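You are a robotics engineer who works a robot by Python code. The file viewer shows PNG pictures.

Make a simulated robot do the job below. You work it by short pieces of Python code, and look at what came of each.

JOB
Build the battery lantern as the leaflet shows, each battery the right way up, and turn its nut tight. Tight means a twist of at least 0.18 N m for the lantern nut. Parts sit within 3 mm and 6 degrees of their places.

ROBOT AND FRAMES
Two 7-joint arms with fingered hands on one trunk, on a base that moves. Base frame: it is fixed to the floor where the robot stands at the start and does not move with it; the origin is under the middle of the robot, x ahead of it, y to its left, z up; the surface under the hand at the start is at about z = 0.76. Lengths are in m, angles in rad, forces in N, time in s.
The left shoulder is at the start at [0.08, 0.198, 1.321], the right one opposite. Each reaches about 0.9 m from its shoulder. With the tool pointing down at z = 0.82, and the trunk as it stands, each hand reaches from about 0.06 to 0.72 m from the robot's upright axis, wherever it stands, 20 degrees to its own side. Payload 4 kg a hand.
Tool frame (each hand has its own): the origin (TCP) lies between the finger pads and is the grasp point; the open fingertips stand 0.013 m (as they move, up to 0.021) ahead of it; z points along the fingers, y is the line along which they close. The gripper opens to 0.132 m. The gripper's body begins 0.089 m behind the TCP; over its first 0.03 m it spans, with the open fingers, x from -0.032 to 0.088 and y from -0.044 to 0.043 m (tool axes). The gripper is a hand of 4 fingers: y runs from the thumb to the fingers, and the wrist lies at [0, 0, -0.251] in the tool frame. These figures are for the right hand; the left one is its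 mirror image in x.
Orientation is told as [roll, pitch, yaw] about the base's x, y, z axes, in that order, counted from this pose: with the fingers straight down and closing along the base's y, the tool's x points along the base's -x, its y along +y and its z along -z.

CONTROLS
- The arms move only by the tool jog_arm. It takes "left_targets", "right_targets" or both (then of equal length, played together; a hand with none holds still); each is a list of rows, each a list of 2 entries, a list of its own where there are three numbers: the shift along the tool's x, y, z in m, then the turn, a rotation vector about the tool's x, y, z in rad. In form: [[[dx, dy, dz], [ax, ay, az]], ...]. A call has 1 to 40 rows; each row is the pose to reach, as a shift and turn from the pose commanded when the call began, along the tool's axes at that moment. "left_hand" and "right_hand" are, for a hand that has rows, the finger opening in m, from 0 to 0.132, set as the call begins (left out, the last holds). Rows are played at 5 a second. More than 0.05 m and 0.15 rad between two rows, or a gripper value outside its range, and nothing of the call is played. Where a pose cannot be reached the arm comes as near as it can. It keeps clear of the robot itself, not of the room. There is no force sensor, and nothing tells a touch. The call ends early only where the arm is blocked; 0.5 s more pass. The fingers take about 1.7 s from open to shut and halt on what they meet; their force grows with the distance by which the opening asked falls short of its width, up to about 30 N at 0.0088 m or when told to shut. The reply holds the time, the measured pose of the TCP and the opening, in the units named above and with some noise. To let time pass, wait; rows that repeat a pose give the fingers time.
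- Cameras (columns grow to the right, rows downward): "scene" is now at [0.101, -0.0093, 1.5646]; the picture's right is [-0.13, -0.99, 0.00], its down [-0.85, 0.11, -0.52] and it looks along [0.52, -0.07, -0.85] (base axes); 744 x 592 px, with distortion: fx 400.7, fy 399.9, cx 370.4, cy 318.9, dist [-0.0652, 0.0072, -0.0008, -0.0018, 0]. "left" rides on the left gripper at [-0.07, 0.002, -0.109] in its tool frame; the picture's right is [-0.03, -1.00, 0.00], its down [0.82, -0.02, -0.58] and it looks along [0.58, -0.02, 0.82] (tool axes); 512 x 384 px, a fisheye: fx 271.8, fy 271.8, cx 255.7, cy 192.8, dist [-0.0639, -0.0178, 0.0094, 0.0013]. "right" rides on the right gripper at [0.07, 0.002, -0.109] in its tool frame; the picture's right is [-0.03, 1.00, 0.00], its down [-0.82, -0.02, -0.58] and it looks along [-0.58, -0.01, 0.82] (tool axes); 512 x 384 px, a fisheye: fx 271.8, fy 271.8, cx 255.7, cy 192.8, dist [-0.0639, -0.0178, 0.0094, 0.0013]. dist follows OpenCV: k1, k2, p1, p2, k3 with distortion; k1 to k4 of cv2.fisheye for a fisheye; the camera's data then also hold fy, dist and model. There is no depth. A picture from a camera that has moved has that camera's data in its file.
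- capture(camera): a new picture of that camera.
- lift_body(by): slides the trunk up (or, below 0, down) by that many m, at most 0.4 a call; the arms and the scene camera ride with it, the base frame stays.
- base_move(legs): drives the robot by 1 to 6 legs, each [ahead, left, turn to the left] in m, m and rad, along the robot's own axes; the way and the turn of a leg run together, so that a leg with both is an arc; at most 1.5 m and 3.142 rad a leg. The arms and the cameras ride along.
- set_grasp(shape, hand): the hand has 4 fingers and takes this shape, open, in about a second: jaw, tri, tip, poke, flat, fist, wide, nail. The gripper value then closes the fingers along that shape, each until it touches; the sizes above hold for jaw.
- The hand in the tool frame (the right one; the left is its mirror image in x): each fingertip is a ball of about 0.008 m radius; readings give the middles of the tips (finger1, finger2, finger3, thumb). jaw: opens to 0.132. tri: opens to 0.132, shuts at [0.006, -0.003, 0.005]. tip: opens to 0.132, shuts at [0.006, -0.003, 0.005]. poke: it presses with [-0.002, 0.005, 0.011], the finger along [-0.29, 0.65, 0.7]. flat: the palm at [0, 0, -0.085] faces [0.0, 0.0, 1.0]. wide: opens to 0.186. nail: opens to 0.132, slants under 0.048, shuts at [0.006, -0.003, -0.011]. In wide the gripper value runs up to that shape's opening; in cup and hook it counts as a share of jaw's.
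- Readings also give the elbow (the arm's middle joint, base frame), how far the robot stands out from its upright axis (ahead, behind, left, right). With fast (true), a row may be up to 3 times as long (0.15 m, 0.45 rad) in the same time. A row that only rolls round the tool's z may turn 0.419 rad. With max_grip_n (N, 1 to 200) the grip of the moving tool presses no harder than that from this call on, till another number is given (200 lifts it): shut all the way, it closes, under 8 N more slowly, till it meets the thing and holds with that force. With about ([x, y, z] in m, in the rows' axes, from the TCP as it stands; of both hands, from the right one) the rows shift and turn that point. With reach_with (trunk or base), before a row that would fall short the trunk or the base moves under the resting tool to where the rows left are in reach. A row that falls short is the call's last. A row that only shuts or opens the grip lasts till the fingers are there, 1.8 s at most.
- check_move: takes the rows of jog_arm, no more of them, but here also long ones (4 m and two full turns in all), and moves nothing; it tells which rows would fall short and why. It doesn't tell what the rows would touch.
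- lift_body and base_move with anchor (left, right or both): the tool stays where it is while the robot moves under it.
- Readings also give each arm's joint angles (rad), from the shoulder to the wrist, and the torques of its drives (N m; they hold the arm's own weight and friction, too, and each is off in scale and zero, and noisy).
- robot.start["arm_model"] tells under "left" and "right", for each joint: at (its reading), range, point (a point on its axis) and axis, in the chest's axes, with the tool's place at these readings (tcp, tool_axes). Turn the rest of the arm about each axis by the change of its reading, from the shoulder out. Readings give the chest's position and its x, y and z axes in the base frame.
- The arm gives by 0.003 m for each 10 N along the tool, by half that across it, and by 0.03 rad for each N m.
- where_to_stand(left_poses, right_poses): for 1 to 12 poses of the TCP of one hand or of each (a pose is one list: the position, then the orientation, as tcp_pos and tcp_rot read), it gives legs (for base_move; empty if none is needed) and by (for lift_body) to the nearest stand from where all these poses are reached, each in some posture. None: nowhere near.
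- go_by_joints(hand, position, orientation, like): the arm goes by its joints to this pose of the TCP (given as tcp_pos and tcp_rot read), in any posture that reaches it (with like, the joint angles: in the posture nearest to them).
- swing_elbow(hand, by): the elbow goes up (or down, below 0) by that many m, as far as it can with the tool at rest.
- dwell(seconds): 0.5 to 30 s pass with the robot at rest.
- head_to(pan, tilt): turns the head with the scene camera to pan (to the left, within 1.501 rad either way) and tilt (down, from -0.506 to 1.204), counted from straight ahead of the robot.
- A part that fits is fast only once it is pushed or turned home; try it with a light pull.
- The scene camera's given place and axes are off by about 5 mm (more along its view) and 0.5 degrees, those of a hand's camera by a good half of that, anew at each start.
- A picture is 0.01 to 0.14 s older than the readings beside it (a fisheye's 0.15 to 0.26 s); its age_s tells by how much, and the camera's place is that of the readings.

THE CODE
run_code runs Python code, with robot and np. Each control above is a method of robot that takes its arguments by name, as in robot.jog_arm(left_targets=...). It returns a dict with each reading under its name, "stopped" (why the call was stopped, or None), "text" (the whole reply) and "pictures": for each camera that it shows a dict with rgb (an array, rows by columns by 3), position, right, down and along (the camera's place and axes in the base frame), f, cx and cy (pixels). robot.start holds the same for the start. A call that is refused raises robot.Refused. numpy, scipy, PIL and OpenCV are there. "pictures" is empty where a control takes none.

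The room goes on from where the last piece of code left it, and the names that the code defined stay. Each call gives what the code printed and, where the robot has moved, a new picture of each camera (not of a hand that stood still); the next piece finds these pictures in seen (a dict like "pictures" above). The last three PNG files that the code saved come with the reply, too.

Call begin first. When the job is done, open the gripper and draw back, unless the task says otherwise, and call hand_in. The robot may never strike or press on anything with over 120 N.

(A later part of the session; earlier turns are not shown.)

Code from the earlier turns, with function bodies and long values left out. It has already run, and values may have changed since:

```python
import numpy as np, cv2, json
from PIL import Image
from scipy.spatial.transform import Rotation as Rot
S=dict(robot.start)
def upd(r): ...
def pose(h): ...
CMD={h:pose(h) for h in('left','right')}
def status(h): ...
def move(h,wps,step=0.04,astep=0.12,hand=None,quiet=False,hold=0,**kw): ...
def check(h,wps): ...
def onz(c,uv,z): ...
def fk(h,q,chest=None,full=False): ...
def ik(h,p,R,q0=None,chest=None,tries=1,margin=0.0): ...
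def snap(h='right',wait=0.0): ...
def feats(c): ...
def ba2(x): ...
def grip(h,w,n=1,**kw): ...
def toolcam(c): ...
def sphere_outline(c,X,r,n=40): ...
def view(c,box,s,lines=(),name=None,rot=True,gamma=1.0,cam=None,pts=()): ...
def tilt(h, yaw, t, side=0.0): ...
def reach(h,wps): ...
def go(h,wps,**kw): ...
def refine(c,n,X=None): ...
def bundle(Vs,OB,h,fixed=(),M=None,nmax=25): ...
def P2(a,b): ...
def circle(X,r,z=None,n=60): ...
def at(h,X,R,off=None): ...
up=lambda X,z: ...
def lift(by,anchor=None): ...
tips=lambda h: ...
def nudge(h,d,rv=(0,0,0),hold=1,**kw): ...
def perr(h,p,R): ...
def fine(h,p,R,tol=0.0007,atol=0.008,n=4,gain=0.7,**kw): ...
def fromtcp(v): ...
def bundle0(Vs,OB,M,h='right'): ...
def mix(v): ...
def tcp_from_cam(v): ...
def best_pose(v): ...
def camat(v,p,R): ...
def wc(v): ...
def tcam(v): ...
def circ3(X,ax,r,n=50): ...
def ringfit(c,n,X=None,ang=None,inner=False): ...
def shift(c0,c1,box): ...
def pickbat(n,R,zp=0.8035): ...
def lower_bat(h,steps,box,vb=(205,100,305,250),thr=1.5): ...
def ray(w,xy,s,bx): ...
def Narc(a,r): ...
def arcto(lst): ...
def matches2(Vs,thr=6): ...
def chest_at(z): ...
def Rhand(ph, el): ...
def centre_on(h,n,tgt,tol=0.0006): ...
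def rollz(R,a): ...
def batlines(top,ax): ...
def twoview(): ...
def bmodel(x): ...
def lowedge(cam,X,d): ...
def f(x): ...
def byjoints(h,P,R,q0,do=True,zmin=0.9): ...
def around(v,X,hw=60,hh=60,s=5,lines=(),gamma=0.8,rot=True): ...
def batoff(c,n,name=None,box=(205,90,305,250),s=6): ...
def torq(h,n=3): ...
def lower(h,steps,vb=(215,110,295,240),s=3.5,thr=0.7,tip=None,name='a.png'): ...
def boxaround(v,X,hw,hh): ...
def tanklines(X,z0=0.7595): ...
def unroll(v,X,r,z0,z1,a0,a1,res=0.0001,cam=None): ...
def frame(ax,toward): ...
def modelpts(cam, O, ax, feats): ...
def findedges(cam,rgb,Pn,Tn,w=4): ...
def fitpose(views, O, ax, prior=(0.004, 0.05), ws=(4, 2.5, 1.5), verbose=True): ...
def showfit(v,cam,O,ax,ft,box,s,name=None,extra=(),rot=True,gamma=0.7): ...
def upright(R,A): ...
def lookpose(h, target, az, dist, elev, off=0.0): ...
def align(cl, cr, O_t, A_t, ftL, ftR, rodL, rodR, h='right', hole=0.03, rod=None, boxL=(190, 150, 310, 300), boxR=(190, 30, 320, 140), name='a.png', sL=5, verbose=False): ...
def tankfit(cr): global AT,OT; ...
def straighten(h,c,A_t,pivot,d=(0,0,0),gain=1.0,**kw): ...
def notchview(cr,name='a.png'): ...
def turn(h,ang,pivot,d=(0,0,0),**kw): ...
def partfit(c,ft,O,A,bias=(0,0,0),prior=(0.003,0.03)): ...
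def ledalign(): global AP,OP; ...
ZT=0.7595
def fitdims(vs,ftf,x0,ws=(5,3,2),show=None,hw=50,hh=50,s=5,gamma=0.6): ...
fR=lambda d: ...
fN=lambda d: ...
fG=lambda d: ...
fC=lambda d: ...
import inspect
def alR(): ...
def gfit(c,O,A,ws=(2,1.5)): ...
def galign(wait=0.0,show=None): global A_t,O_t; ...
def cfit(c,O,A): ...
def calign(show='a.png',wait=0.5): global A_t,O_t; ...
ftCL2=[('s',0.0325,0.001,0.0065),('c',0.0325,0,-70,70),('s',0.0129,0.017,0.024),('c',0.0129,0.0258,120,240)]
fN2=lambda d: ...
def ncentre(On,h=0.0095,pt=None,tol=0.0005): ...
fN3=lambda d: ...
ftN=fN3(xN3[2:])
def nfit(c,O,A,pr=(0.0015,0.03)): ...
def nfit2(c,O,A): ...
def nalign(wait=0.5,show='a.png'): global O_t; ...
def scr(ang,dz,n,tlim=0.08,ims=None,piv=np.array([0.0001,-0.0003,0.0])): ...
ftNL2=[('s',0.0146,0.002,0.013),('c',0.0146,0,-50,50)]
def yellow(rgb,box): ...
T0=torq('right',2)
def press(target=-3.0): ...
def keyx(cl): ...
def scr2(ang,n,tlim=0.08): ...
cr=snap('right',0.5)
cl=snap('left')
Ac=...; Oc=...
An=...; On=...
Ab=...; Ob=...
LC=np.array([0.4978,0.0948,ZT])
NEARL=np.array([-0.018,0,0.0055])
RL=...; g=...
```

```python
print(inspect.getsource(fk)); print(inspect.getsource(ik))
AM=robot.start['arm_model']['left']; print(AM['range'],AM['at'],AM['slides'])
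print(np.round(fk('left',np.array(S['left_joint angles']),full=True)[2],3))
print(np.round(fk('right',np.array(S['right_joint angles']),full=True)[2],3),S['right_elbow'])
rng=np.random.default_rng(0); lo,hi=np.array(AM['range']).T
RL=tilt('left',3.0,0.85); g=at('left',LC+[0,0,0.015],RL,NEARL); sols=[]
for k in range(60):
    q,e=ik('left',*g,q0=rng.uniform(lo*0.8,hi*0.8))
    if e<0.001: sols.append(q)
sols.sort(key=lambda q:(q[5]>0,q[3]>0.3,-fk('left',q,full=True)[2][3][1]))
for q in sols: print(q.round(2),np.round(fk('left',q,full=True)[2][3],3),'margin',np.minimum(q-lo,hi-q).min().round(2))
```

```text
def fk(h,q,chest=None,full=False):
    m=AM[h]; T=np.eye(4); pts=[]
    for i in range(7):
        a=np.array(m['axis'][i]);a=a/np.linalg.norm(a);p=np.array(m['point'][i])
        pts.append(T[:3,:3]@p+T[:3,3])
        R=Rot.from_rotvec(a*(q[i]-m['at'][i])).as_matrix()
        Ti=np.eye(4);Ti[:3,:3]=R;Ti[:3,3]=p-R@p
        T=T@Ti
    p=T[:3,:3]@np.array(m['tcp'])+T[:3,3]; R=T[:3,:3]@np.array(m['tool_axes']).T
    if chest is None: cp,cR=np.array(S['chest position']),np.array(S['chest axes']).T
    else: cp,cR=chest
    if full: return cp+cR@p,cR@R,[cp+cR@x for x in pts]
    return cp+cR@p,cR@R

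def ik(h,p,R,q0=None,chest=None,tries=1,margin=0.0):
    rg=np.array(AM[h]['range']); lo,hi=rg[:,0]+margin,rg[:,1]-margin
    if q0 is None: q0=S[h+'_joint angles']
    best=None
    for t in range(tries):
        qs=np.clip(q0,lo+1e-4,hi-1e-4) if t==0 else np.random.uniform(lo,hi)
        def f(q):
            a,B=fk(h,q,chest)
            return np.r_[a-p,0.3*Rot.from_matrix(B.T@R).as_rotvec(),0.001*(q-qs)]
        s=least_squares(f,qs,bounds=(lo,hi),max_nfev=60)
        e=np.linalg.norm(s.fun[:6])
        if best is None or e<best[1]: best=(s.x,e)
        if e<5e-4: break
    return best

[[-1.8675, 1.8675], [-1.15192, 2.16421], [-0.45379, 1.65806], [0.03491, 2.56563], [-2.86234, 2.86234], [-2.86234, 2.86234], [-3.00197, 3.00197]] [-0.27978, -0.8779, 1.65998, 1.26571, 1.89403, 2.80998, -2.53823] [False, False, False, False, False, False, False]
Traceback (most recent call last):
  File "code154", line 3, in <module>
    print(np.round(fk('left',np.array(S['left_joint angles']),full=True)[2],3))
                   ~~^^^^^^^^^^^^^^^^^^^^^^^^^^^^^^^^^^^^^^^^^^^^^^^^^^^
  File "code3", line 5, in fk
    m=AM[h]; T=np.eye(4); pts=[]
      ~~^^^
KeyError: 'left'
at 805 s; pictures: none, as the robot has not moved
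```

```python
AM=robot.start['arm_model']
print(np.round(fk('left',np.array(S['left_joint angles']),full=True)[2],3),fk('left',np.array(S['left_joint angles']))[0],S['left_tcp_pos'])
print(np.round(fk('right',np.array(S['right_joint angles']),full=True)[2],3),S['right_elbow'])
rng=np.random.default_rng(0); lo,hi=np.array(AM['left']['range']).T
RL=tilt('left',3.0,0.85); g=at('left',LC+[0,0,0.015],RL,NEARL); sols=[]
for k in range(50):
    q,e=ik('left',*g,q0=rng.uniform(lo*0.8,hi*0.8))
    if e<0.001: sols.append(q)
sols.sort(key=lambda q:(q[5]>0,q[3]>0.3,-fk('left',q,full=True)[2][3][1]))
for q in sols: P=fk('left',q,full=True)[2]; print(q.round(2),np.round(P[2],2),np.round(P[3],2),np.round(P[4],2),'margin',np.minimum(q-lo,hi-q).min().round(2))
```

```text
[[ 0.081  0.199  1.472]
 [ 0.081  0.199  1.372]
 [-0.013  0.138  1.247]
 [ 0.096  0.208  1.134]
 [ 0.179  0.262  1.102]
 [ 0.353  0.375  1.111]
 [ 0.377  0.335  1.059]] [0.43795695 0.22961083 0.92496311] [0.4395, 0.2298, 0.925]
[[ 0.081 -0.196  1.472]
 [ 0.081 -0.196  1.372]
 [ 0.106 -0.179  1.207]
 [ 0.246 -0.079  1.213]
 [ 0.329 -0.021  1.192]
 [ 0.497  0.098  1.223]
 [ 0.497  0.098  1.153]] [0.2455, -0.0786, 1.2149]
[-0.32 -0.81  1.62  0.12 -0.9  -0.19 -0.47] [-0.03  0.24  1.26] [0.1  0.19 1.17] [0.16 0.17 1.08] margin 0.04
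[-0.32 -0.8   1.66  0.05 -1.04 -0.17 -0.33] [-0.03  0.24  1.25] [0.11 0.19 1.17] [0.16 0.17 1.08] margin 0.0
[-0.32 -0.8   1.66  0.05 -1.04 -0.17 -0.33] [-0.03  0.24  1.25] [0.11 0.19 1.17] [0.16 0.17 1.08] margin 0.0
[-0.32 -0.06 -0.37  1.85 -0.06 -0.69 -1.08] [0.07 0.2  1.2 ] [0.04 0.21 1.04] [0.12 0.18 0.99] margin 0.09
[-0.32 -0.02 -0.43  1.88 -0.06 -0.69 -1.08] [0.08 0.2  1.2 ] [0.04 0.21 1.04] [0.12 0.18 0.99] margin 0.02
[-0.32 -0.02 -0.44  1.89 -0.06 -0.69 -1.08] [0.08 0.2  1.2 ] [0.04 0.21 1.04] [0.12 0.18 0.99] margin 0.01
[-0.32 -0.25  0.02  1.66 -0.06 -0.69 -1.08] [0.04 0.21 1.21] [0.04 0.21 1.04] [0.12 0.18 0.99] margin 0.47
[-0.32 -0.26  0.03  1.65 -0.06 -0.69 -1.08] [0.04 0.21 1.21] [0.04 0.21 1.04] [0.12 0.18 0.99] margin 0.48
[-0.32 -0.33  0.17  1.57 -0.07 -0.68 -1.08] [0.03 0.22 1.21] [0.04 0.21 1.04] [0.12 0.18 0.99] margin 0.62
[-0.32 -0.35  0.21  1.55 -0.07 -0.67 -1.08] [0.03 0.22 1.21] [0.04 0.21 1.04] [0.12 0.18 0.99] margin 0.66
[-0.32 -0.51  0.55  1.32 -0.11 -0.61 -1.07] [0.   0.22 1.23] [0.04 0.21 1.06] [0.13 0.18 1.  ] margin 0.64
[-0.32 -0.52  0.58  1.29 -0.12 -0.6  -1.07] [0.   0.22 1.23] [0.04 0.21 1.06] [0.13 0.18 1.  ] margin 0.63
[-0.32 -0.53  0.59  1.28 -0.12 -0.6  -1.07] [0.   0.22 1.23] [0.04 0.21 1.06] [0.13 0.18 1.  ] margin 0.62
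[-0.32 -0.55  0.63  1.25 -0.12 -0.59 -1.07] [-0.    0.23  1.23] [0.04 0.21 1.06] [0.13 0.18 1.01] margin 0.6
[-0.32 -0.57  0.69  1.21 -0.13 -0.57 -1.06] [-0.01  0.23  1.23] [0.05 0.21 1.07] [0.13 0.18 1.01] margin 0.58
[-0.32 -0.66  0.89  1.03 -0.18 -0.51 -1.04] [-0.02  0.23  1.24] [0.05 0.21 1.08] [0.13 0.18 1.02] margin 0.49
[-0.32 -0.68  0.95  0.98 -0.2  -0.49 -1.03] [-0.02  0.23  1.24] [0.05 0.21 1.09] [0.13 0.18 1.02] margin 0.47
[-0.32 -0.74  1.11  0.82 -0.26 -0.43 -1.  ] [-0.03  0.23  1.25] [0.06 0.2  1.1 ] [0.14 0.18 1.03] margin 0.41
[-0.32 -0.8   1.33  0.57 -0.4  -0.33 -0.91] [-0.03  0.24  1.26] [0.08 0.2  1.13] [0.14 0.18 1.05] margin 0.32
[-0.32 -0.02 -0.43  1.88  2.73  0.69  1.7 ] [0.08 0.2  1.2 ] [0.04 0.21 1.04] [0.12 0.18 0.99] margin 0.02
[-0.32 -0.01 -0.45  1.89  2.73  0.69  1.7 ] [0.08 0.2  1.2 ] [0.04 0.21 1.04] [0.12 0.18 0.99] margin 0.0
[-0.32 -0.26  0.03  1.65  2.73  0.69  1.7 ] [0.04 0.21 1.21] [0.04 0.21 1.04] [0.12 0.18 0.99] margin 0.13
[-0.32 -0.28  0.06  1.63  2.73  0.69  1.71] [0.04 0.21 1.21] [0.04 0.21 1.04] [0.12 0.18 0.99] margin 0.13
[-0.32 -0.28  0.07  1.63  2.73  0.69  1.71] [0.04 0.21 1.21] [0.04 0.21 1.04] [0.12 0.18 0.99] margin 0.13
[-0.32 -0.34  0.19  1.56  2.73  0.67  1.72] [0.03 0.22 1.21] [0.04 0.21 1.04] [0.12 0.18 0.99] margin 0.14
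[-0.32 -0.35  0.22  1.54  2.73  0.67  1.72] [0.03 0.22 1.21] [0.04 0.21 1.04] [0.12 0.18 0.99] margin 0.13
[-0.32 -0.37  0.27  1.51  2.73  0.66  1.72] [0.02 0.22 1.22] [0.04 0.21 1.04] [0.12 0.18 0.99] margin 0.14
[-0.32 -0.43  0.38  1.43  2.73  0.64  1.73] [0.01 0.22 1.22] [0.04 0.21 1.05] [0.12 0.18 1.  ] margin 0.14
[-0.32 -0.49  0.5   1.35  2.72  0.62  1.75] [0.01 0.22 1.22] [0.04 0.21 1.06] [0.13 0.18 1.  ] margin 0.14
[-0.32 -0.67  0.91  1.02  2.7   0.5   1.84] [-0.02  0.23  1.24] [0.05 0.21 1.09] [0.13 0.18 1.02] margin 0.16
[-0.32 -0.67  0.92  1.    2.7   0.5   1.85] [-0.02  0.23  1.24] [0.05 0.21 1.09] [0.13 0.18 1.02] margin 0.17
[-0.32 -0.73  1.07  0.86  2.67  0.44  1.91] [-0.03  0.23  1.25] [0.06 0.2  1.1 ] [0.13 0.18 1.03] margin 0.19
[-0.32 -0.81  1.35  0.55  2.57  0.32  2.08] [-0.03  0.24  1.26] [0.08 0.2  1.13] [0.14 0.18 1.05] margin 0.3
at 805 s; pictures: none, as the robot has not moved
```

```python
go('right',[(np.array([0.50,0.06,1.0]),CMD['right'][1]),(np.array([0.53,-0.07,0.97]),tilt('right',0.6,0.0))])
RL=tilt('left',3.05,0.85); g=at('left',LC+[0,0,0.015],RL,NEARL); pre=(g[0]-RL[:,2]*0.10,RL); print(g[0],pre[0])
paths={'A':[(np.array([0.50,0.24,0.95]),tilt('left',2.3,0.7)),(np.array([0.50,0.21,0.95]),tilt('left',3.0,0.6)),(np.array([0.42,0.18,0.93]),tilt('left',3.05,0.6)),pre,g],
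 'B':[(np.array([0.46,0.22,0.95]),tilt('left',2.4,0.4)),(np.array([0.42,0.18,0.93]),tilt('left',3.05,0.4)),(np.array([0.41,0.12,0.88]),tilt('left',3.05,0.55)),pre,g],
 'C':[(np.array([0.45,0.22,0.90]),tilt('left',2.5,0.4)),(np.array([0.41,0.16,0.88]),tilt('left',3.05,0.4)),(np.array([0.41,0.11,0.86]),tilt('left',3.05,0.55)),pre,g]}
for k,w in paths.items(): print(k,check('left',w)[:420],'\n')
```

```text
right pos [ 0.5305 -0.0712  0.9705] rot [ 0.004 -0.005  0.599] w 0.0415 q [-0.271, -0.065, 1.328, 0.536, 0.815, -2.251, -1.089] t 806.7
   err mm [ 0.5 -1.2  0.5] ang 0.006
[0.50551518 0.09409136 0.79165295] [0.43070205 0.10096292 0.85765127]
A every row is in reach
left fingertips at the last pose, as now bent (base frame): [[0.493, 0.031, 0.774], [0.516, 0.029, 0.802], [0.528, 0.154, 0.802], [0.504, 0.156, 0.775]] 

B every row is in reach
left fingertips at the last pose, as now bent (base frame): [[0.493, 0.031, 0.774], [0.516, 0.029, 0.802], [0.528, 0.154, 0.802], [0.504, 0.156, 0.775]] 

C every row is in reach
left fingertips at the last pose, as now bent (base frame): [[0.493, 0.031, 0.774], [0.516, 0.029, 0.802], [0.528, 0.154, 0.802], [0.504, 0.156, 0.775]]
at 807 s; pictures: scene, right
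```

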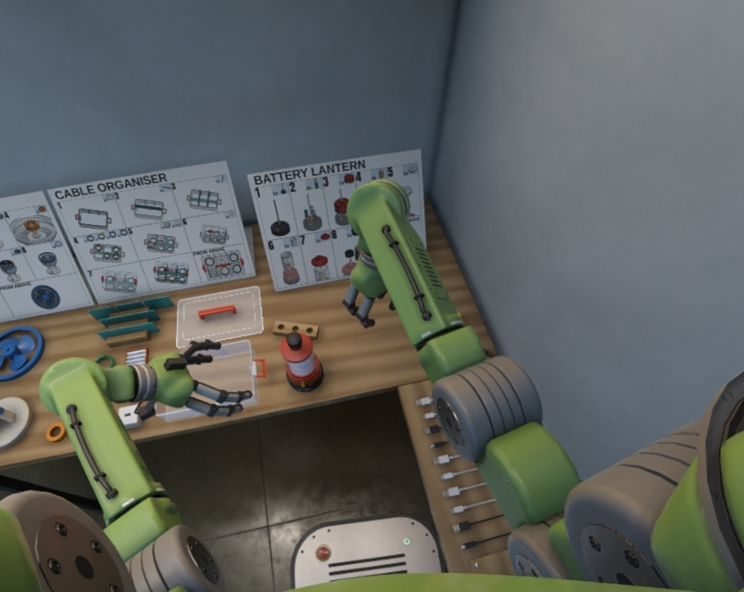

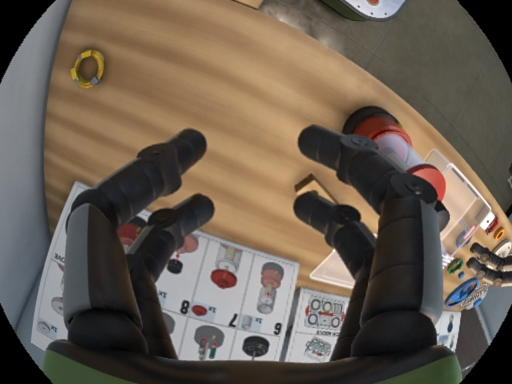

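```python
go('left',paths['B'][:4],step=0.025,astep=0.1,hand=0.102,hold=1)
cl=snap('left',0.5); cr=snap('right')
ftBase=[('s',0.040,0.004,0.026),('c',0.040,0,-70,70),('s',0.037,0.036,0.058)]
Ob,Ab=fitpose([(wc(cl),cl['rgb'],ftBase)],LC,[0,0,1],prior=((0.003,0.003,0.0005),0.003),ws=(4,2.5,1.5)); print(Ob)
showfit(cl,wc(cl),Ob,Ab,ftBase,(0,0,512,384),2.2,'a.png',gamma=0.7); print(S['left_elbow'])
```

```text
STOPPED stopped in row 2 (left hand): the arm was blocked (arm near the robot's body); the commanded pose is now the measured one
left pos [0.4398 0.2296 0.9249] rot [2.000e-03 7.370e-01 2.099e+00] w 0.1054 q [0.576, -0.724, 1.372, 0.965, 1.401, -2.005, -2.485] t 808.0
   err mm [0. 0. 0.] ang 0.0
res [(0, 20, 0.7), (1, 23, -0.02), (2, 19, -0.33)] mad 0.41
[0.49725064 0.09557296 0.76149681]
[0.0973, 0.2056, 1.1356]
at 809 s; pictures: scene, left, a.png
```

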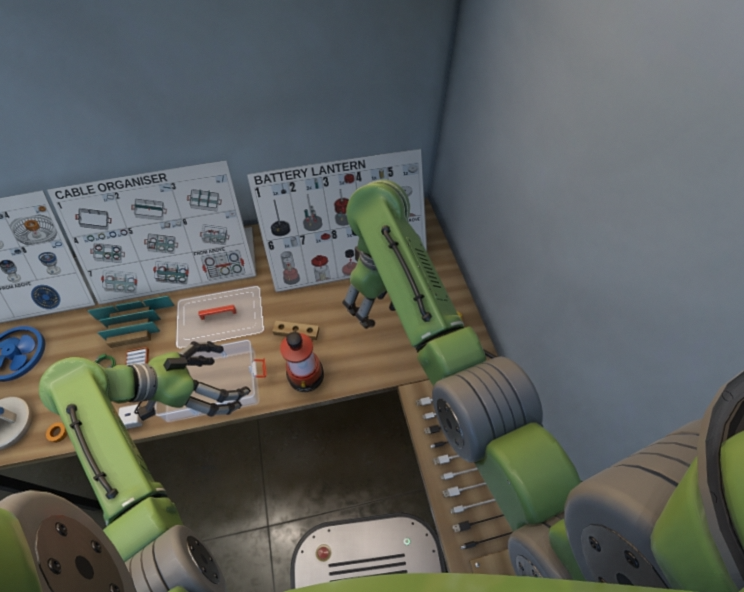

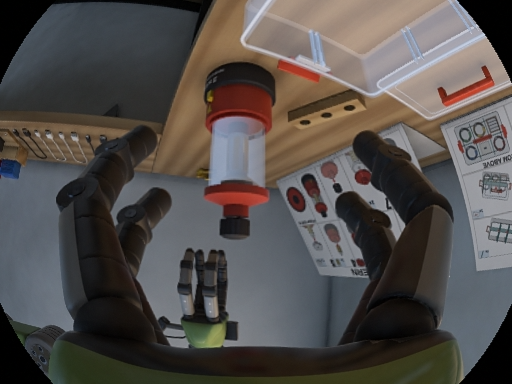

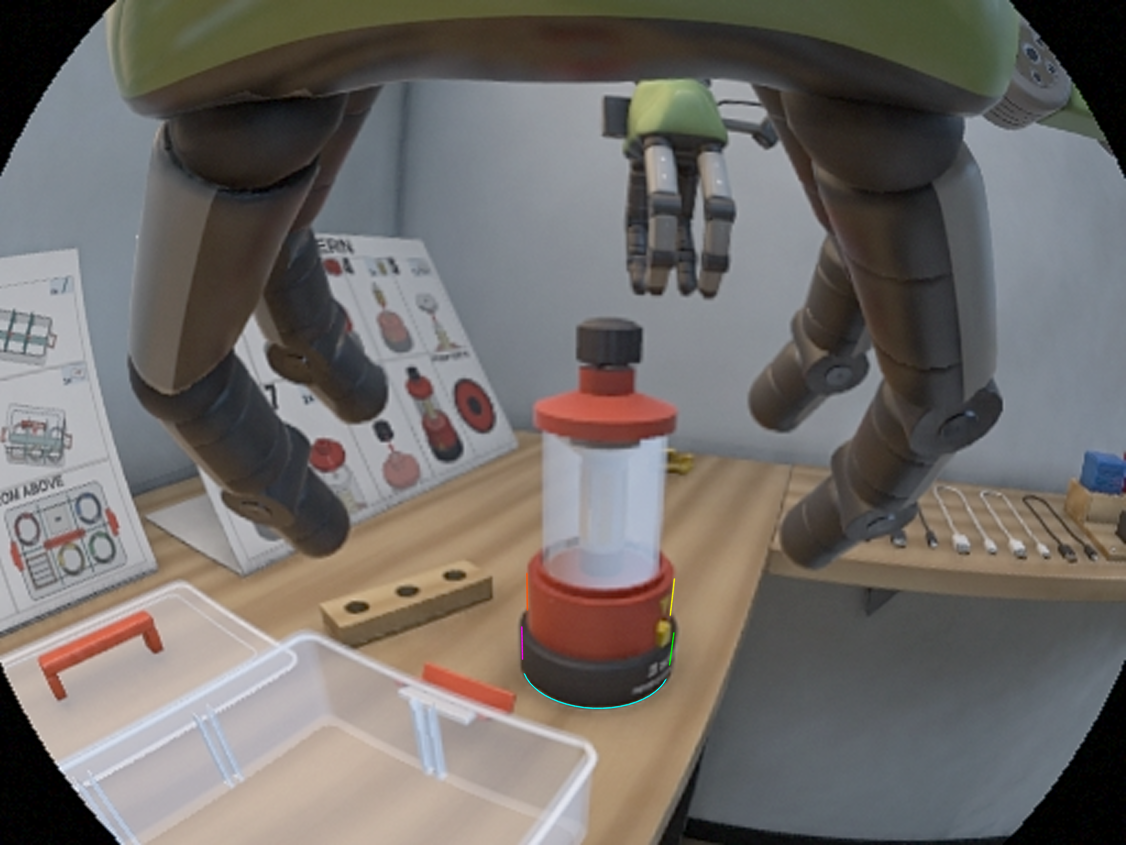

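```python
try:
    r=upd(robot.swing_elbow(hand='left',by=-0.06)); print(r['stopped'],r['text'][:300])
except robot.Refused as e: print('refused',e)
status('left'); print(S['left_elbow'],S['chest position']); print(np.round(fk('left',np.array(S['left_joint angles']),full=True)[2],3))
```

```text
None t: 809.5
left_tcp_pos: [0.4397, 0.2294, 0.925]
left_tcp_rot: [0.002, 0.735, 2.097]
left_width: 0.1008
left_shape: jaw
left_fingertips: [[-0.0179, 0.0593, 0.0048], [0.0173, 0.059, 0.005], [0.018, -0.0595, 0.0048], [-0.0172, -0.0592, 0.005]]
left_joint angles: [0.576, -0.724, 1.374, 0.965, 1.401, -2.0
left pos [0.4397 0.2294 0.925 ] rot [2.000e-03 7.350e-01 2.097e+00] w 0.1008 q [0.576, -0.724, 1.374, 0.965, 1.401, -2.005, -2.485] t 809.5
[0.0973, 0.2056, 1.1356] [0.003, 0.0008, 1.3725]
[[ 0.082  0.199  1.472]
 [ 0.082  0.199  1.372]
 [-0.011  0.138  1.247]
 [ 0.098  0.209  1.135]
 [ 0.181  0.263  1.103]
 [ 0.355  0.376  1.112]
 [ 0.378  0.335  1.06 ]]
at 810 s; pictures: scene
```

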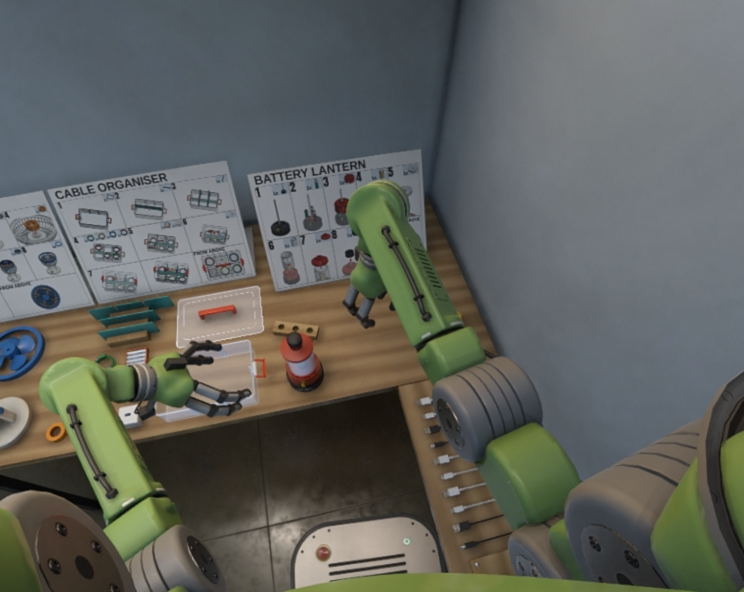

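```python
print(r['text'][-600:])
CMD['left']=pose('left'); p,R=CMD['left']
w=[(p+np.array([0.05,0.03,0.0]),R)]; print(check('left',w)[:200])
move('left',w,step=0.015); print(S['left_elbow'])
```

```text
ight_shape: jaw
right_fingertips: [[0.0183, 0.0285, 0.0047], [-0.0181, 0.0281, 0.0049], [-0.0176, -0.0291, 0.005], [0.0182, -0.0278, 0.0052]]
right_joint angles: [-0.272, -0.068, 1.328, 0.539, 0.812, -2.25, -1.087]
right_joint torques: [0.26, 13.04, 10.44, 4.61, 0.0, -0.17, 0.05]
right_elbow: [0.2351, -0.1542, 1.1902]
trunk travel left (down, up): [-0.782, 0.058]
robot x, y, heading: [0.0013, -0.004, 0.002]
stands out: [0.59, 0.275, 0.425, 0.281]
chest position: [0.003, 0.0008, 1.3725]
chest axes: [[1.0, 0.0, -0.0018], [0.0, 1.0, -0.0005], [0.0018, 0.0005, 1.0]]
head pan, tilt: [-0.129, 1.019]
every row is in reach
left fingertips at the last pose, as now bent (base frame): [[0.433, 0.239, 0.909], [0.447, 0.216, 0.933], [0.549, 0.275, 0.934], [0.535, 0.298, 0.909]]
left pos [0.4892 0.2589 0.9259] rot [0.006 0.736 2.1  ] w 0.1012 q [0.571, -0.44, 1.279, 0.777, 1.401, -2.005, -2.48] t 810.7
   err mm [-0.5 -0.5  0.9] ang 0.003
[0.1445, 0.2393, 1.1359]
at 811 s; pictures: scene, left
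```

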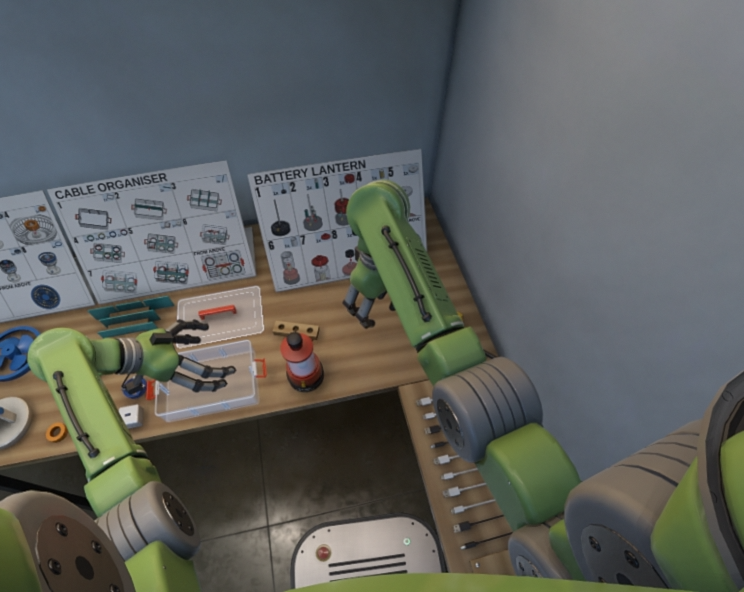

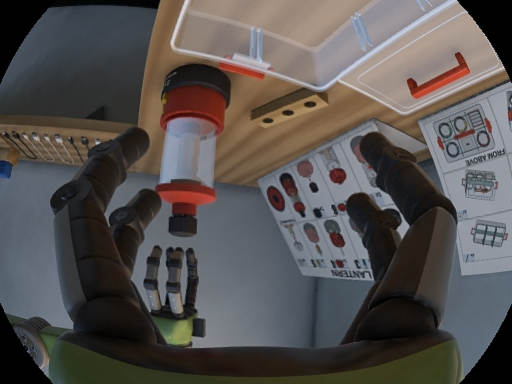

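```python
r=upd(robot.swing_elbow(hand='left',by=-0.06)); print(r['stopped'],S['left_elbow'],S['left_joint angles'])
w=[(np.array([0.50,0.25,0.92]),tilt('left',2.4,0.45)),(np.array([0.48,0.23,0.91]),tilt('left',3.05,0.4))]
r=go('left',w,step=0.025,astep=0.1); print(S['left_elbow'])
if not r['stopped']:
    w=[(np.array([0.42,0.19,0.90]),tilt('left',3.05,0.42)),(np.array([0.41,0.12,0.88]),tilt('left',3.05,0.55)),pre]
    r=go('left',w,step=0.025,astep=0.1,hold=1); print(S['left_elbow'])
cl=snap('left',0.5)
Ob,Ab=fitpose([(wc(cl),cl['rgb'],ftBase)],LC,[0,0,1],prior=((0.003,0.003,0.0005),0.003),ws=(4,2.5,1.5)); print(Ob)
showfit(cl,wc(cl),Ob,Ab,ftBase,(0,0,512,384),2.2,'a.png',gamma=0.7)
```

```text
None [0.1434, 0.2394, 1.1353] [0.571, -0.443, 1.276, 0.78, 1.398, -2.0, -2.484]
STOPPED stopped in row 9 (left hand): the arm was blocked (arm near the robot's body); the commanded pose is now the measured one
left pos [0.4935 0.2426 0.9169] rot [0.003 0.429 2.62 ] w 0.1012 q [0.295, -0.698, 1.393, 1.019, 0.833, -1.705, -1.871] t 814.3
   err mm [0. 0. 0.] ang 0.0
[0.1045, 0.207, 1.1367]
res [(0, 20, 0.81), (1, 23, -0.04), (2, 19, -0.49)] mad 0.5
[0.49758287 0.09562297 0.76231782]
at 815 s; pictures: scene, left, a.png
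```

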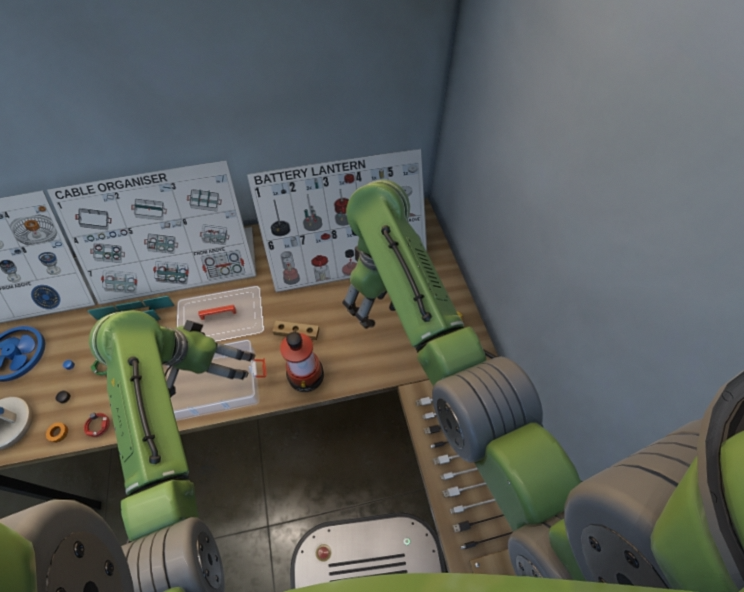

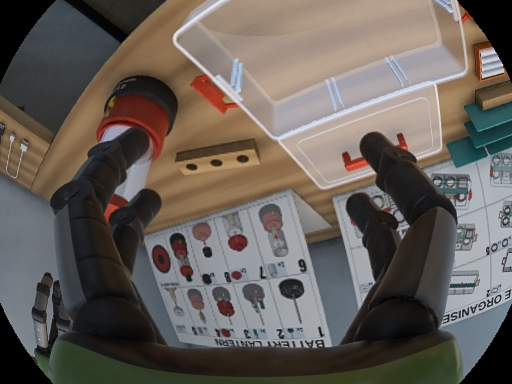

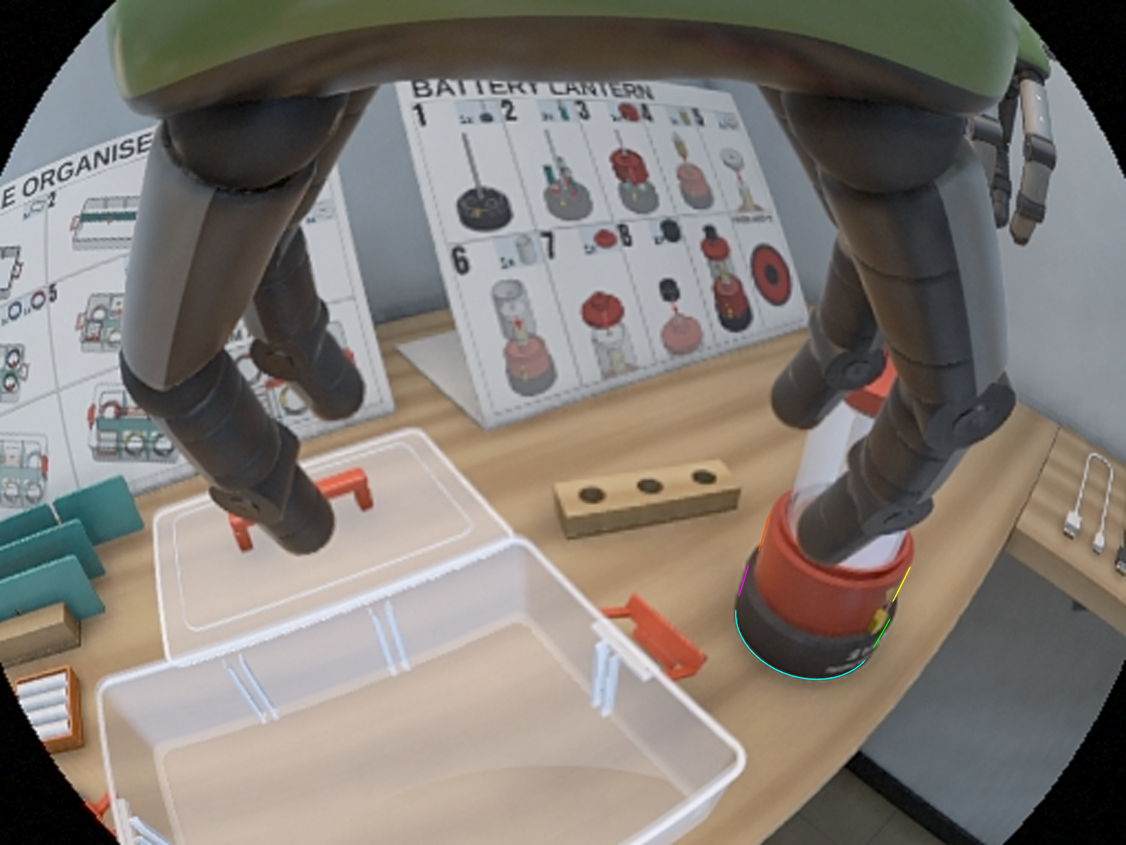

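```python
p,R=CMD['left']
move('left',[(p+np.array([0.035,0.015,0.02]),R)],step=0.015)
P=np.array([0.47,0.23,0.95]); Rq=tilt('left',3.05,0.4)
for q0 in ([0,-0.2,0.2,2.0,0,-1.5,-1.3],[0,-0.3,0.5,1.8,0,-1.5,-1.3],[0,0.0,-0.1,2.2,0,-1.5,-1.3]):
    qb=byjoints('left',P,Rq,np.array(q0),do=False); print(np.round(fk('left',qb,full=True)[2][2:6],2).tolist())
```

```text
left pos [0.5279 0.2583 0.9378] rot [0.003 0.429 2.62 ] w 0.1012 q [0.309, -0.529, 1.389, 0.897, 0.864, -1.765, -1.845] t 815.8
   err mm [-0.6  0.7  0.9] ang 0.0
goal [ 0.14 -0.32  0.5   1.93  0.83 -2.13 -1.04] 0.0
box [0.336 0.15  0.933] [0.566 0.327 1.012]
[[0.03, 0.19, 1.21], [0.1, 0.2, 1.06], [0.2, 0.21, 1.07], [0.37, 0.24, 1.18]]
goal [ 0.14 -0.49  0.79  1.74  0.76 -2.03 -1.1 ] 0.0
box [0.336 0.15  0.936] [0.566 0.327 1.012]
[[0.0, 0.19, 1.23], [0.09, 0.2, 1.08], [0.19, 0.21, 1.09], [0.37, 0.24, 1.18]]
goal [ 0.14 -0.07  0.06  2.18  0.89 -2.23 -0.97] 0.0
box [0.336 0.15  0.925] [0.566 0.327 1.012]
[[0.07, 0.2, 1.21], [0.1, 0.2, 1.04], [0.2, 0.22, 1.06], [0.37, 0.24, 1.18]]
at 816 s; pictures: scene, left
```

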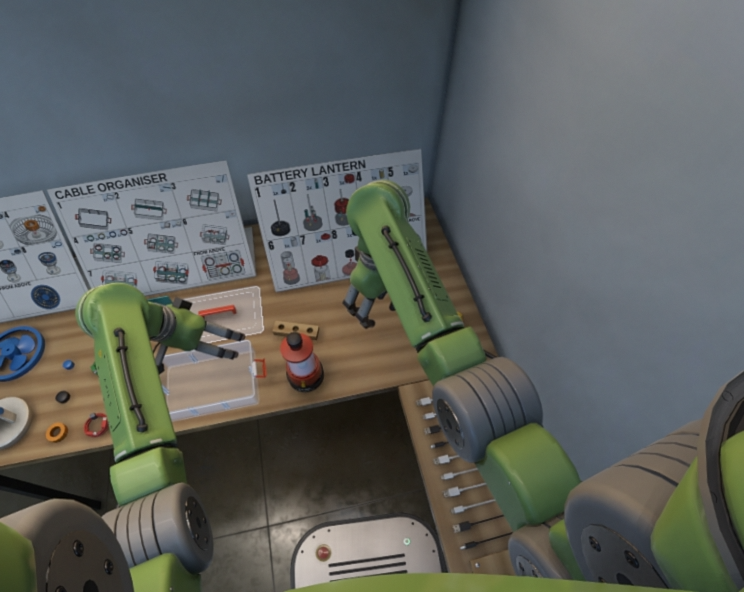

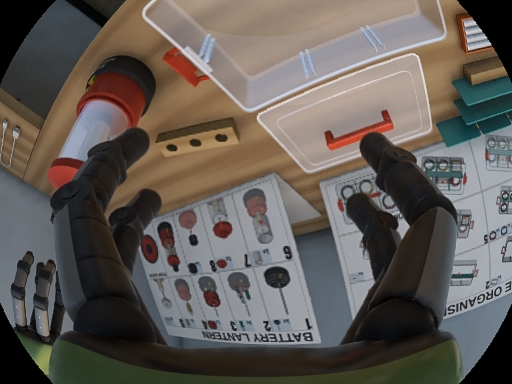

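```python
p,R=CMD['left']
go('left',[(np.array([0.55,0.28,1.02]),R)],step=0.02)
qb=byjoints('left',np.array([0.50,0.25,1.02]),tilt('left',3.05,0.55),np.array([0.1,0.0,0.1,2.2,0.8,-2.2,-1.0]),do=True,zmin=0.96)
print(S['left_elbow'])
```

```text
left pos [0.5485 0.2801 1.0206] rot [2.00e-03 4.29e-01 2.62e+00] w 0.1012 q [0.344, -0.41, 1.536, 0.794, 0.983, -1.993, -1.712] t 817.2
   err mm [-1.5  0.1  0.6] ang 0.001
goal [ 0.22 -0.02  0.16  2.22  1.01 -2.3  -0.95] 0.0
box [0.358 0.17  1.003] [0.588 0.35  1.08 ]
stopped (left hand): the arm was blocked (arm near the robot's body); the commanded pose is now the measured one
left pos [0.5376 0.2646 1.0056] rot [-0.015  0.481  2.869] w 0.1012 q [0.265, -0.639, 1.545, 1.004, 0.78, -1.782, -1.522] t 819.1
[0.1311, 0.2117, 1.1624]
at 819 s; pictures: scene, left
```

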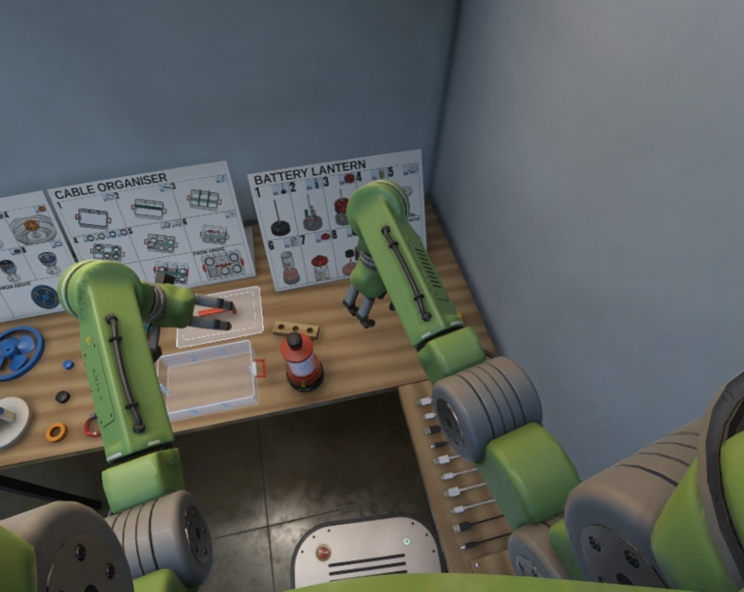

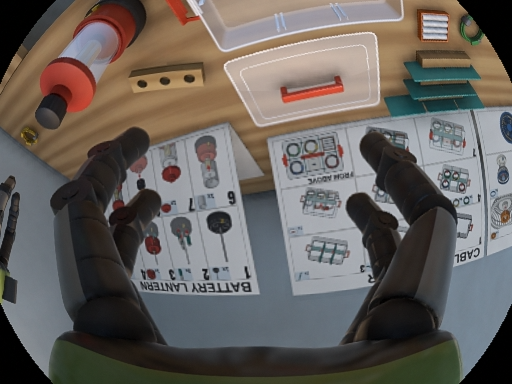

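```python
CMD['left']=pose('left')
def shiftp(w,dx,k0=1): return [(p+np.array([dx if i>=k0 else 0,0,0]),R) for i,(p,R) in enumerate(w)]
T=lambda az,t:tilt('left',az,t)
paths={'D':[(np.array([0.60,0.27,1.02]),T(2.9,0.4)),(np.array([0.56,0.10,1.03]),T(3.05,0.3)),(np.array([0.40,0.11,1.02]),T(3.05,0.2)),(np.array([0.40,0.11,0.88]),T(3.05,0.3)),pre,g],
 'E':[(np.array([0.60,0.27,1.0]),T(2.9,0.3)),(np.array([0.54,0.24,0.88]),T(3.05,0.1)),(np.array([0.42,0.22,0.87]),T(3.05,0.0)),(np.array([0.39,0.11,0.86]),T(3.05,0.1)),pre,g],
 'F':[(np.array([0.60,0.27,1.0]),T(2.9,0.3)),(np.array([0.54,0.24,0.88]),T(3.05,0.0)),(np.array([0.40,0.22,0.87]),T(3.05,-0.2)),(np.array([0.37,0.11,0.84]),T(3.05,-0.1)),pre,g]}
for k,w in paths.items():
    for dx in (0,-0.03,-0.06):
        print(k,dx,check('left',shiftp(w,dx)).split('\n')[0][:200])
    q=np.array(S['left_joint angles']); prev=CMD['left']
    for wp in w:
        for s in np.linspace(0.2,1,5):
            Rr=Rot.from_rotvec(Rot.from_matrix(wp[1]@prev[1].T).as_rotvec()*s).as_matrix()@prev[1]
            q,e=ik('left',prev[0]+(wp[0]-prev[0])*s,Rr,q0=q)
        prev=wp; print('    ',q.round(2),np.round(fk('left',q,full=True)[2][2],3))
```

```text
D 0 every row is in reach
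D -0.03 every row is in reach
D -0.06 every row is in reach
     [ 0.22 -0.22  1.44  0.68  0.77 -1.87 -1.41] [0.046 0.193 1.21 ]
     [-0.23 -0.33  1.61  0.65  0.61 -1.98 -0.79] [0.028 0.213 1.215]
     [-0.31 -1.    1.66  1.35  0.77 -2.27 -0.55] [-0.053  0.244  1.283]
     [-0.33 -0.91  1.21  1.39  0.43 -1.67 -0.82] [-0.044  0.244  1.271]
     [-0.47 -0.93  0.82  1.54 -0.27 -0.78 -0.73] [-0.038  0.262  1.273]
     [-0.36 -0.57  0.69  1.19 -0.26 -0.6  -0.87] [-0.002  0.233  1.232]
E 0 every row is in reach
E -0.03 every row is in reach
E -0.06 every row is in reach
     [ 0.19 -0.12  1.38  0.59  0.74 -1.92 -1.37] [0.063 0.197 1.207]
     [ 0.1  -0.21  1.26  0.55  0.59 -1.82 -1.19] [0.048 0.197 1.209]
     [ 0.06 -0.72  1.5   0.8   0.62 -1.93 -1.1 ] [-0.029  0.195  1.248]
     [-0.3  -0.91  1.51  0.95  0.52 -1.75 -0.82] [-0.044  0.24   1.271]
     [-0.47 -1.06  1.06  1.35 -0.33 -0.7  -0.7 ] [-0.048  0.267  1.291]
     [-0.36 -0.66  0.91  1.   -0.33 -0.54 -0.83] [-0.014  0.237  1.241]
F 0 every row is in reach
F -0.03 every row is in reach
F -0.06 every row is in reach
     [ 0.19 -0.12  1.38  0.59  0.74 -1.92 -1.37] [0.063 0.197 1.207]
     [ 0.09 -0.08  1.21  0.44  0.61 -1.91 -1.13] [0.069 0.2   1.206]
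     [ 0.04 -0.59  1.55  0.56  0.71 -2.13 -0.97] [-0.011  0.197  1.234]
     [-0.29 -0.77  1.55  0.69  0.63 -1.9  -0.77] [-0.03   0.234  1.253]
     [-0.47 -1.08  1.1   1.32 -0.35 -0.69 -0.69] [-0.05   0.268  1.295]
     [-0.36 -0.67  0.95  0.97 -0.34 -0.53 -0.82] [-0.016  0.238  1.243]
at 819 s; pictures: scene
```

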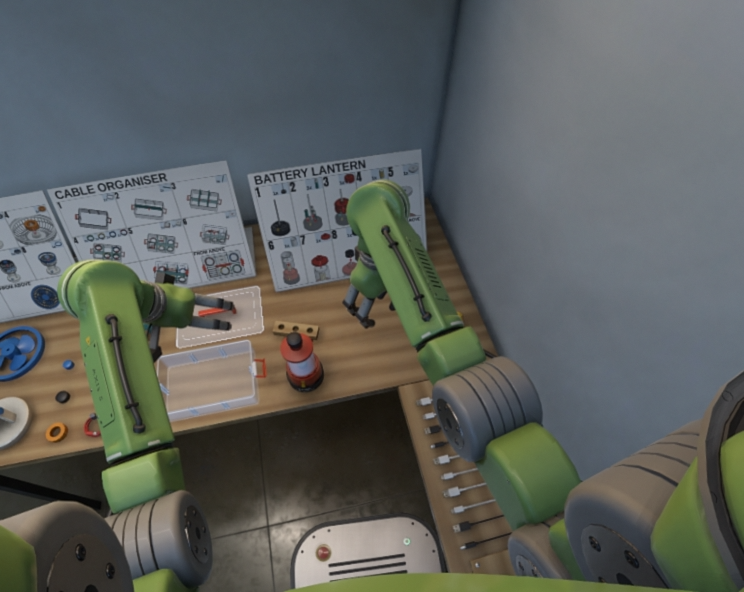

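```python
go('right',[(np.array([0.52,-0.15,0.93]),tilt('right',0.6,0.1))],quiet=True)
W=[(np.array([0.60,0.27,1.02]),T(2.9,0.4)),(np.array([0.56,0.09,1.02]),T(3.1,0.3)),(np.array([0.44,0.09,1.0]),T(3.1,0.15)),(np.array([0.40,0.10,0.97]),T(3.1,0.15)),(np.array([0.40,0.10,0.87]),T(3.05,0.3))]
for w in W:
    r=go('left',[w],step=0.015,astep=0.06); print(np.round(fk('left',np.array(S['left_joint angles']),full=True)[2][2:4],3).tolist())
    if r['stopped']: break
```

```text
left pos [0.6004 0.2697 1.0208] rot [-1.000e-03  3.990e-01  2.899e+00] w 0.1012 q [0.22, -0.223, 1.456, 0.675, 0.77, -1.871, -1.41] t 822.5
   err mm [ 0.4 -0.3  0.8] ang 0.001
[[0.046, 0.19, 1.209], [0.212, 0.227, 1.187]]
left pos [0.5607 0.0893 1.0185] rot [-0.005  0.302  3.099] w 0.1012 q [-0.257, -0.335, 1.593, 0.635, 0.567, -1.95, -0.731] t 825.7
   err mm [ 0.7 -0.7 -1.5] ang 0.005
[[0.027, 0.211, 1.215], [0.192, 0.168, 1.197]]
left pos [0.4392 0.0894 0.9993] rot [-3.000e-03  1.600e-01  3.099e+00] w 0.1012 q [-0.325, -0.777, 1.679, 1.018, 0.733, -2.206, -0.52] t 827.8
   err mm [-0.8 -0.6 -0.7] ang 0.01
[[-0.03, 0.235, 1.253], [0.116, 0.185, 1.177]]
left pos [0.3996 0.1005 0.9693] rot [-3.000e-03  1.580e-01  3.099e+00] w 0.1012 q [-0.333, -0.967, 1.62, 1.204, 0.674, -2.108, -0.567] t 829.0
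   err mm [-0.4  0.5 -0.7] ang 0.009
[[-0.049, 0.242, 1.278], [0.074, 0.2, 1.166]]
left pos [0.3996 0.0989 0.8683] rot [-0.004  0.301  3.048] w 0.1012 q [-0.358, -0.934, 1.271, 1.295, 0.393, -1.6, -0.822] t 830.8
   err mm [-0.4 -1.1 -1.7] ang 0.004
[[-0.045, 0.245, 1.273], [0.039, 0.213, 1.126]]
at 831 s; pictures: scene, right, left
```

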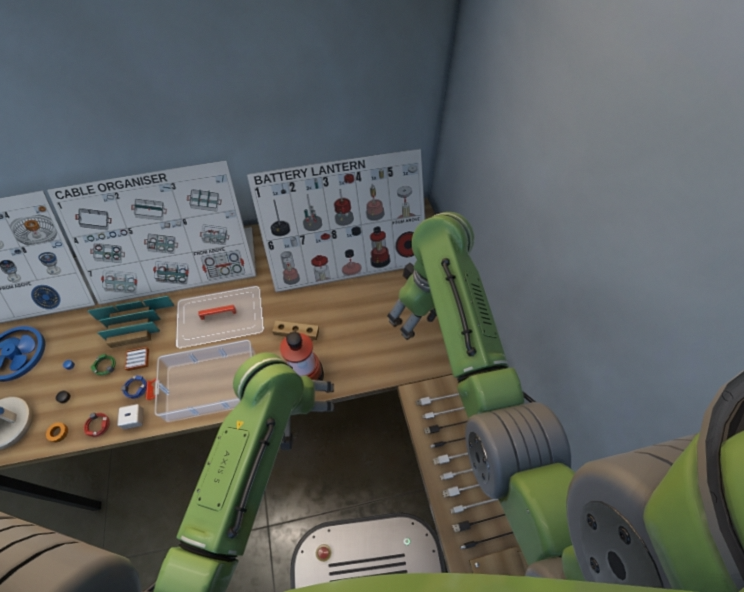

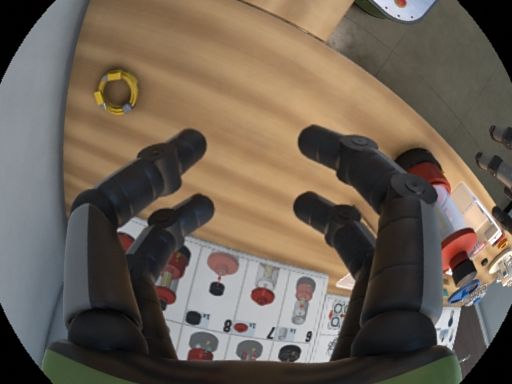

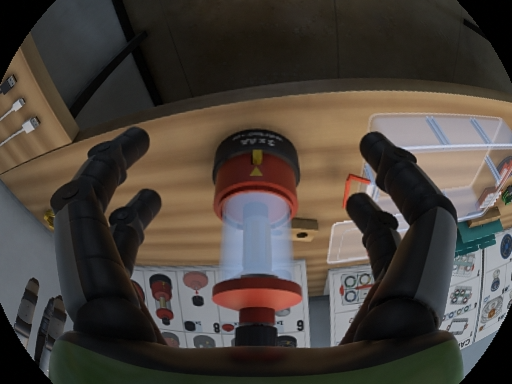

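```python
go('right',[(np.array([0.50,-0.08,0.89]),tilt('right',1.45,0.5))],step=0.02,astep=0.1)
r=go('left',[pre],step=0.015,astep=0.06,hold=1)
cl=snap('left',0.5); cr=snap('right')
Ob,Ab=fitpose([(wc(cl),cl['rgb'],ftBase),(wc(cr),cr['rgb'],ftBase)],LC,[0,0,1],prior=((0.003,0.003,0.0003),0.003),ws=(4,2.5,1.5)); print(Ob)
Image.fromarray(np.hstack([showfit(v,wc(v),Ob,Ab,ftBase,(56,0,456,384),2,gamma=0.7) for v in (cl,cr)])).save('a.png')
```

```text
right pos [ 0.5012 -0.0825  0.8908] rot [-0.003 -0.504  1.451] w 0.0415 q [0.012, -0.288, 1.07, 0.88, 1.133, -1.943, -2.37] t 833.3
   err mm [ 1.2 -2.5  0.8] ang 0.005
left pos [0.4302 0.1015 0.8559] rot [-3.000e-03  8.530e-01  3.048e+00] w 0.1012 q [-0.463, -0.97, 0.894, 1.482, -0.286, -0.747, -0.735] t 835.7
   err mm [-0.5  0.5 -1.8] ang 0.004
res [(0, 3, 1.31), (1, 23, 0.32), (2, 20, -0.06)] mad 0.29
res [(0, 9, 0.27), (1, 23, -0.51), (2, 18, 0.29)] mad 0.51
[0.4972502  0.09428971 0.76003869]
at 836 s; pictures: scene, right, left, a.png
```

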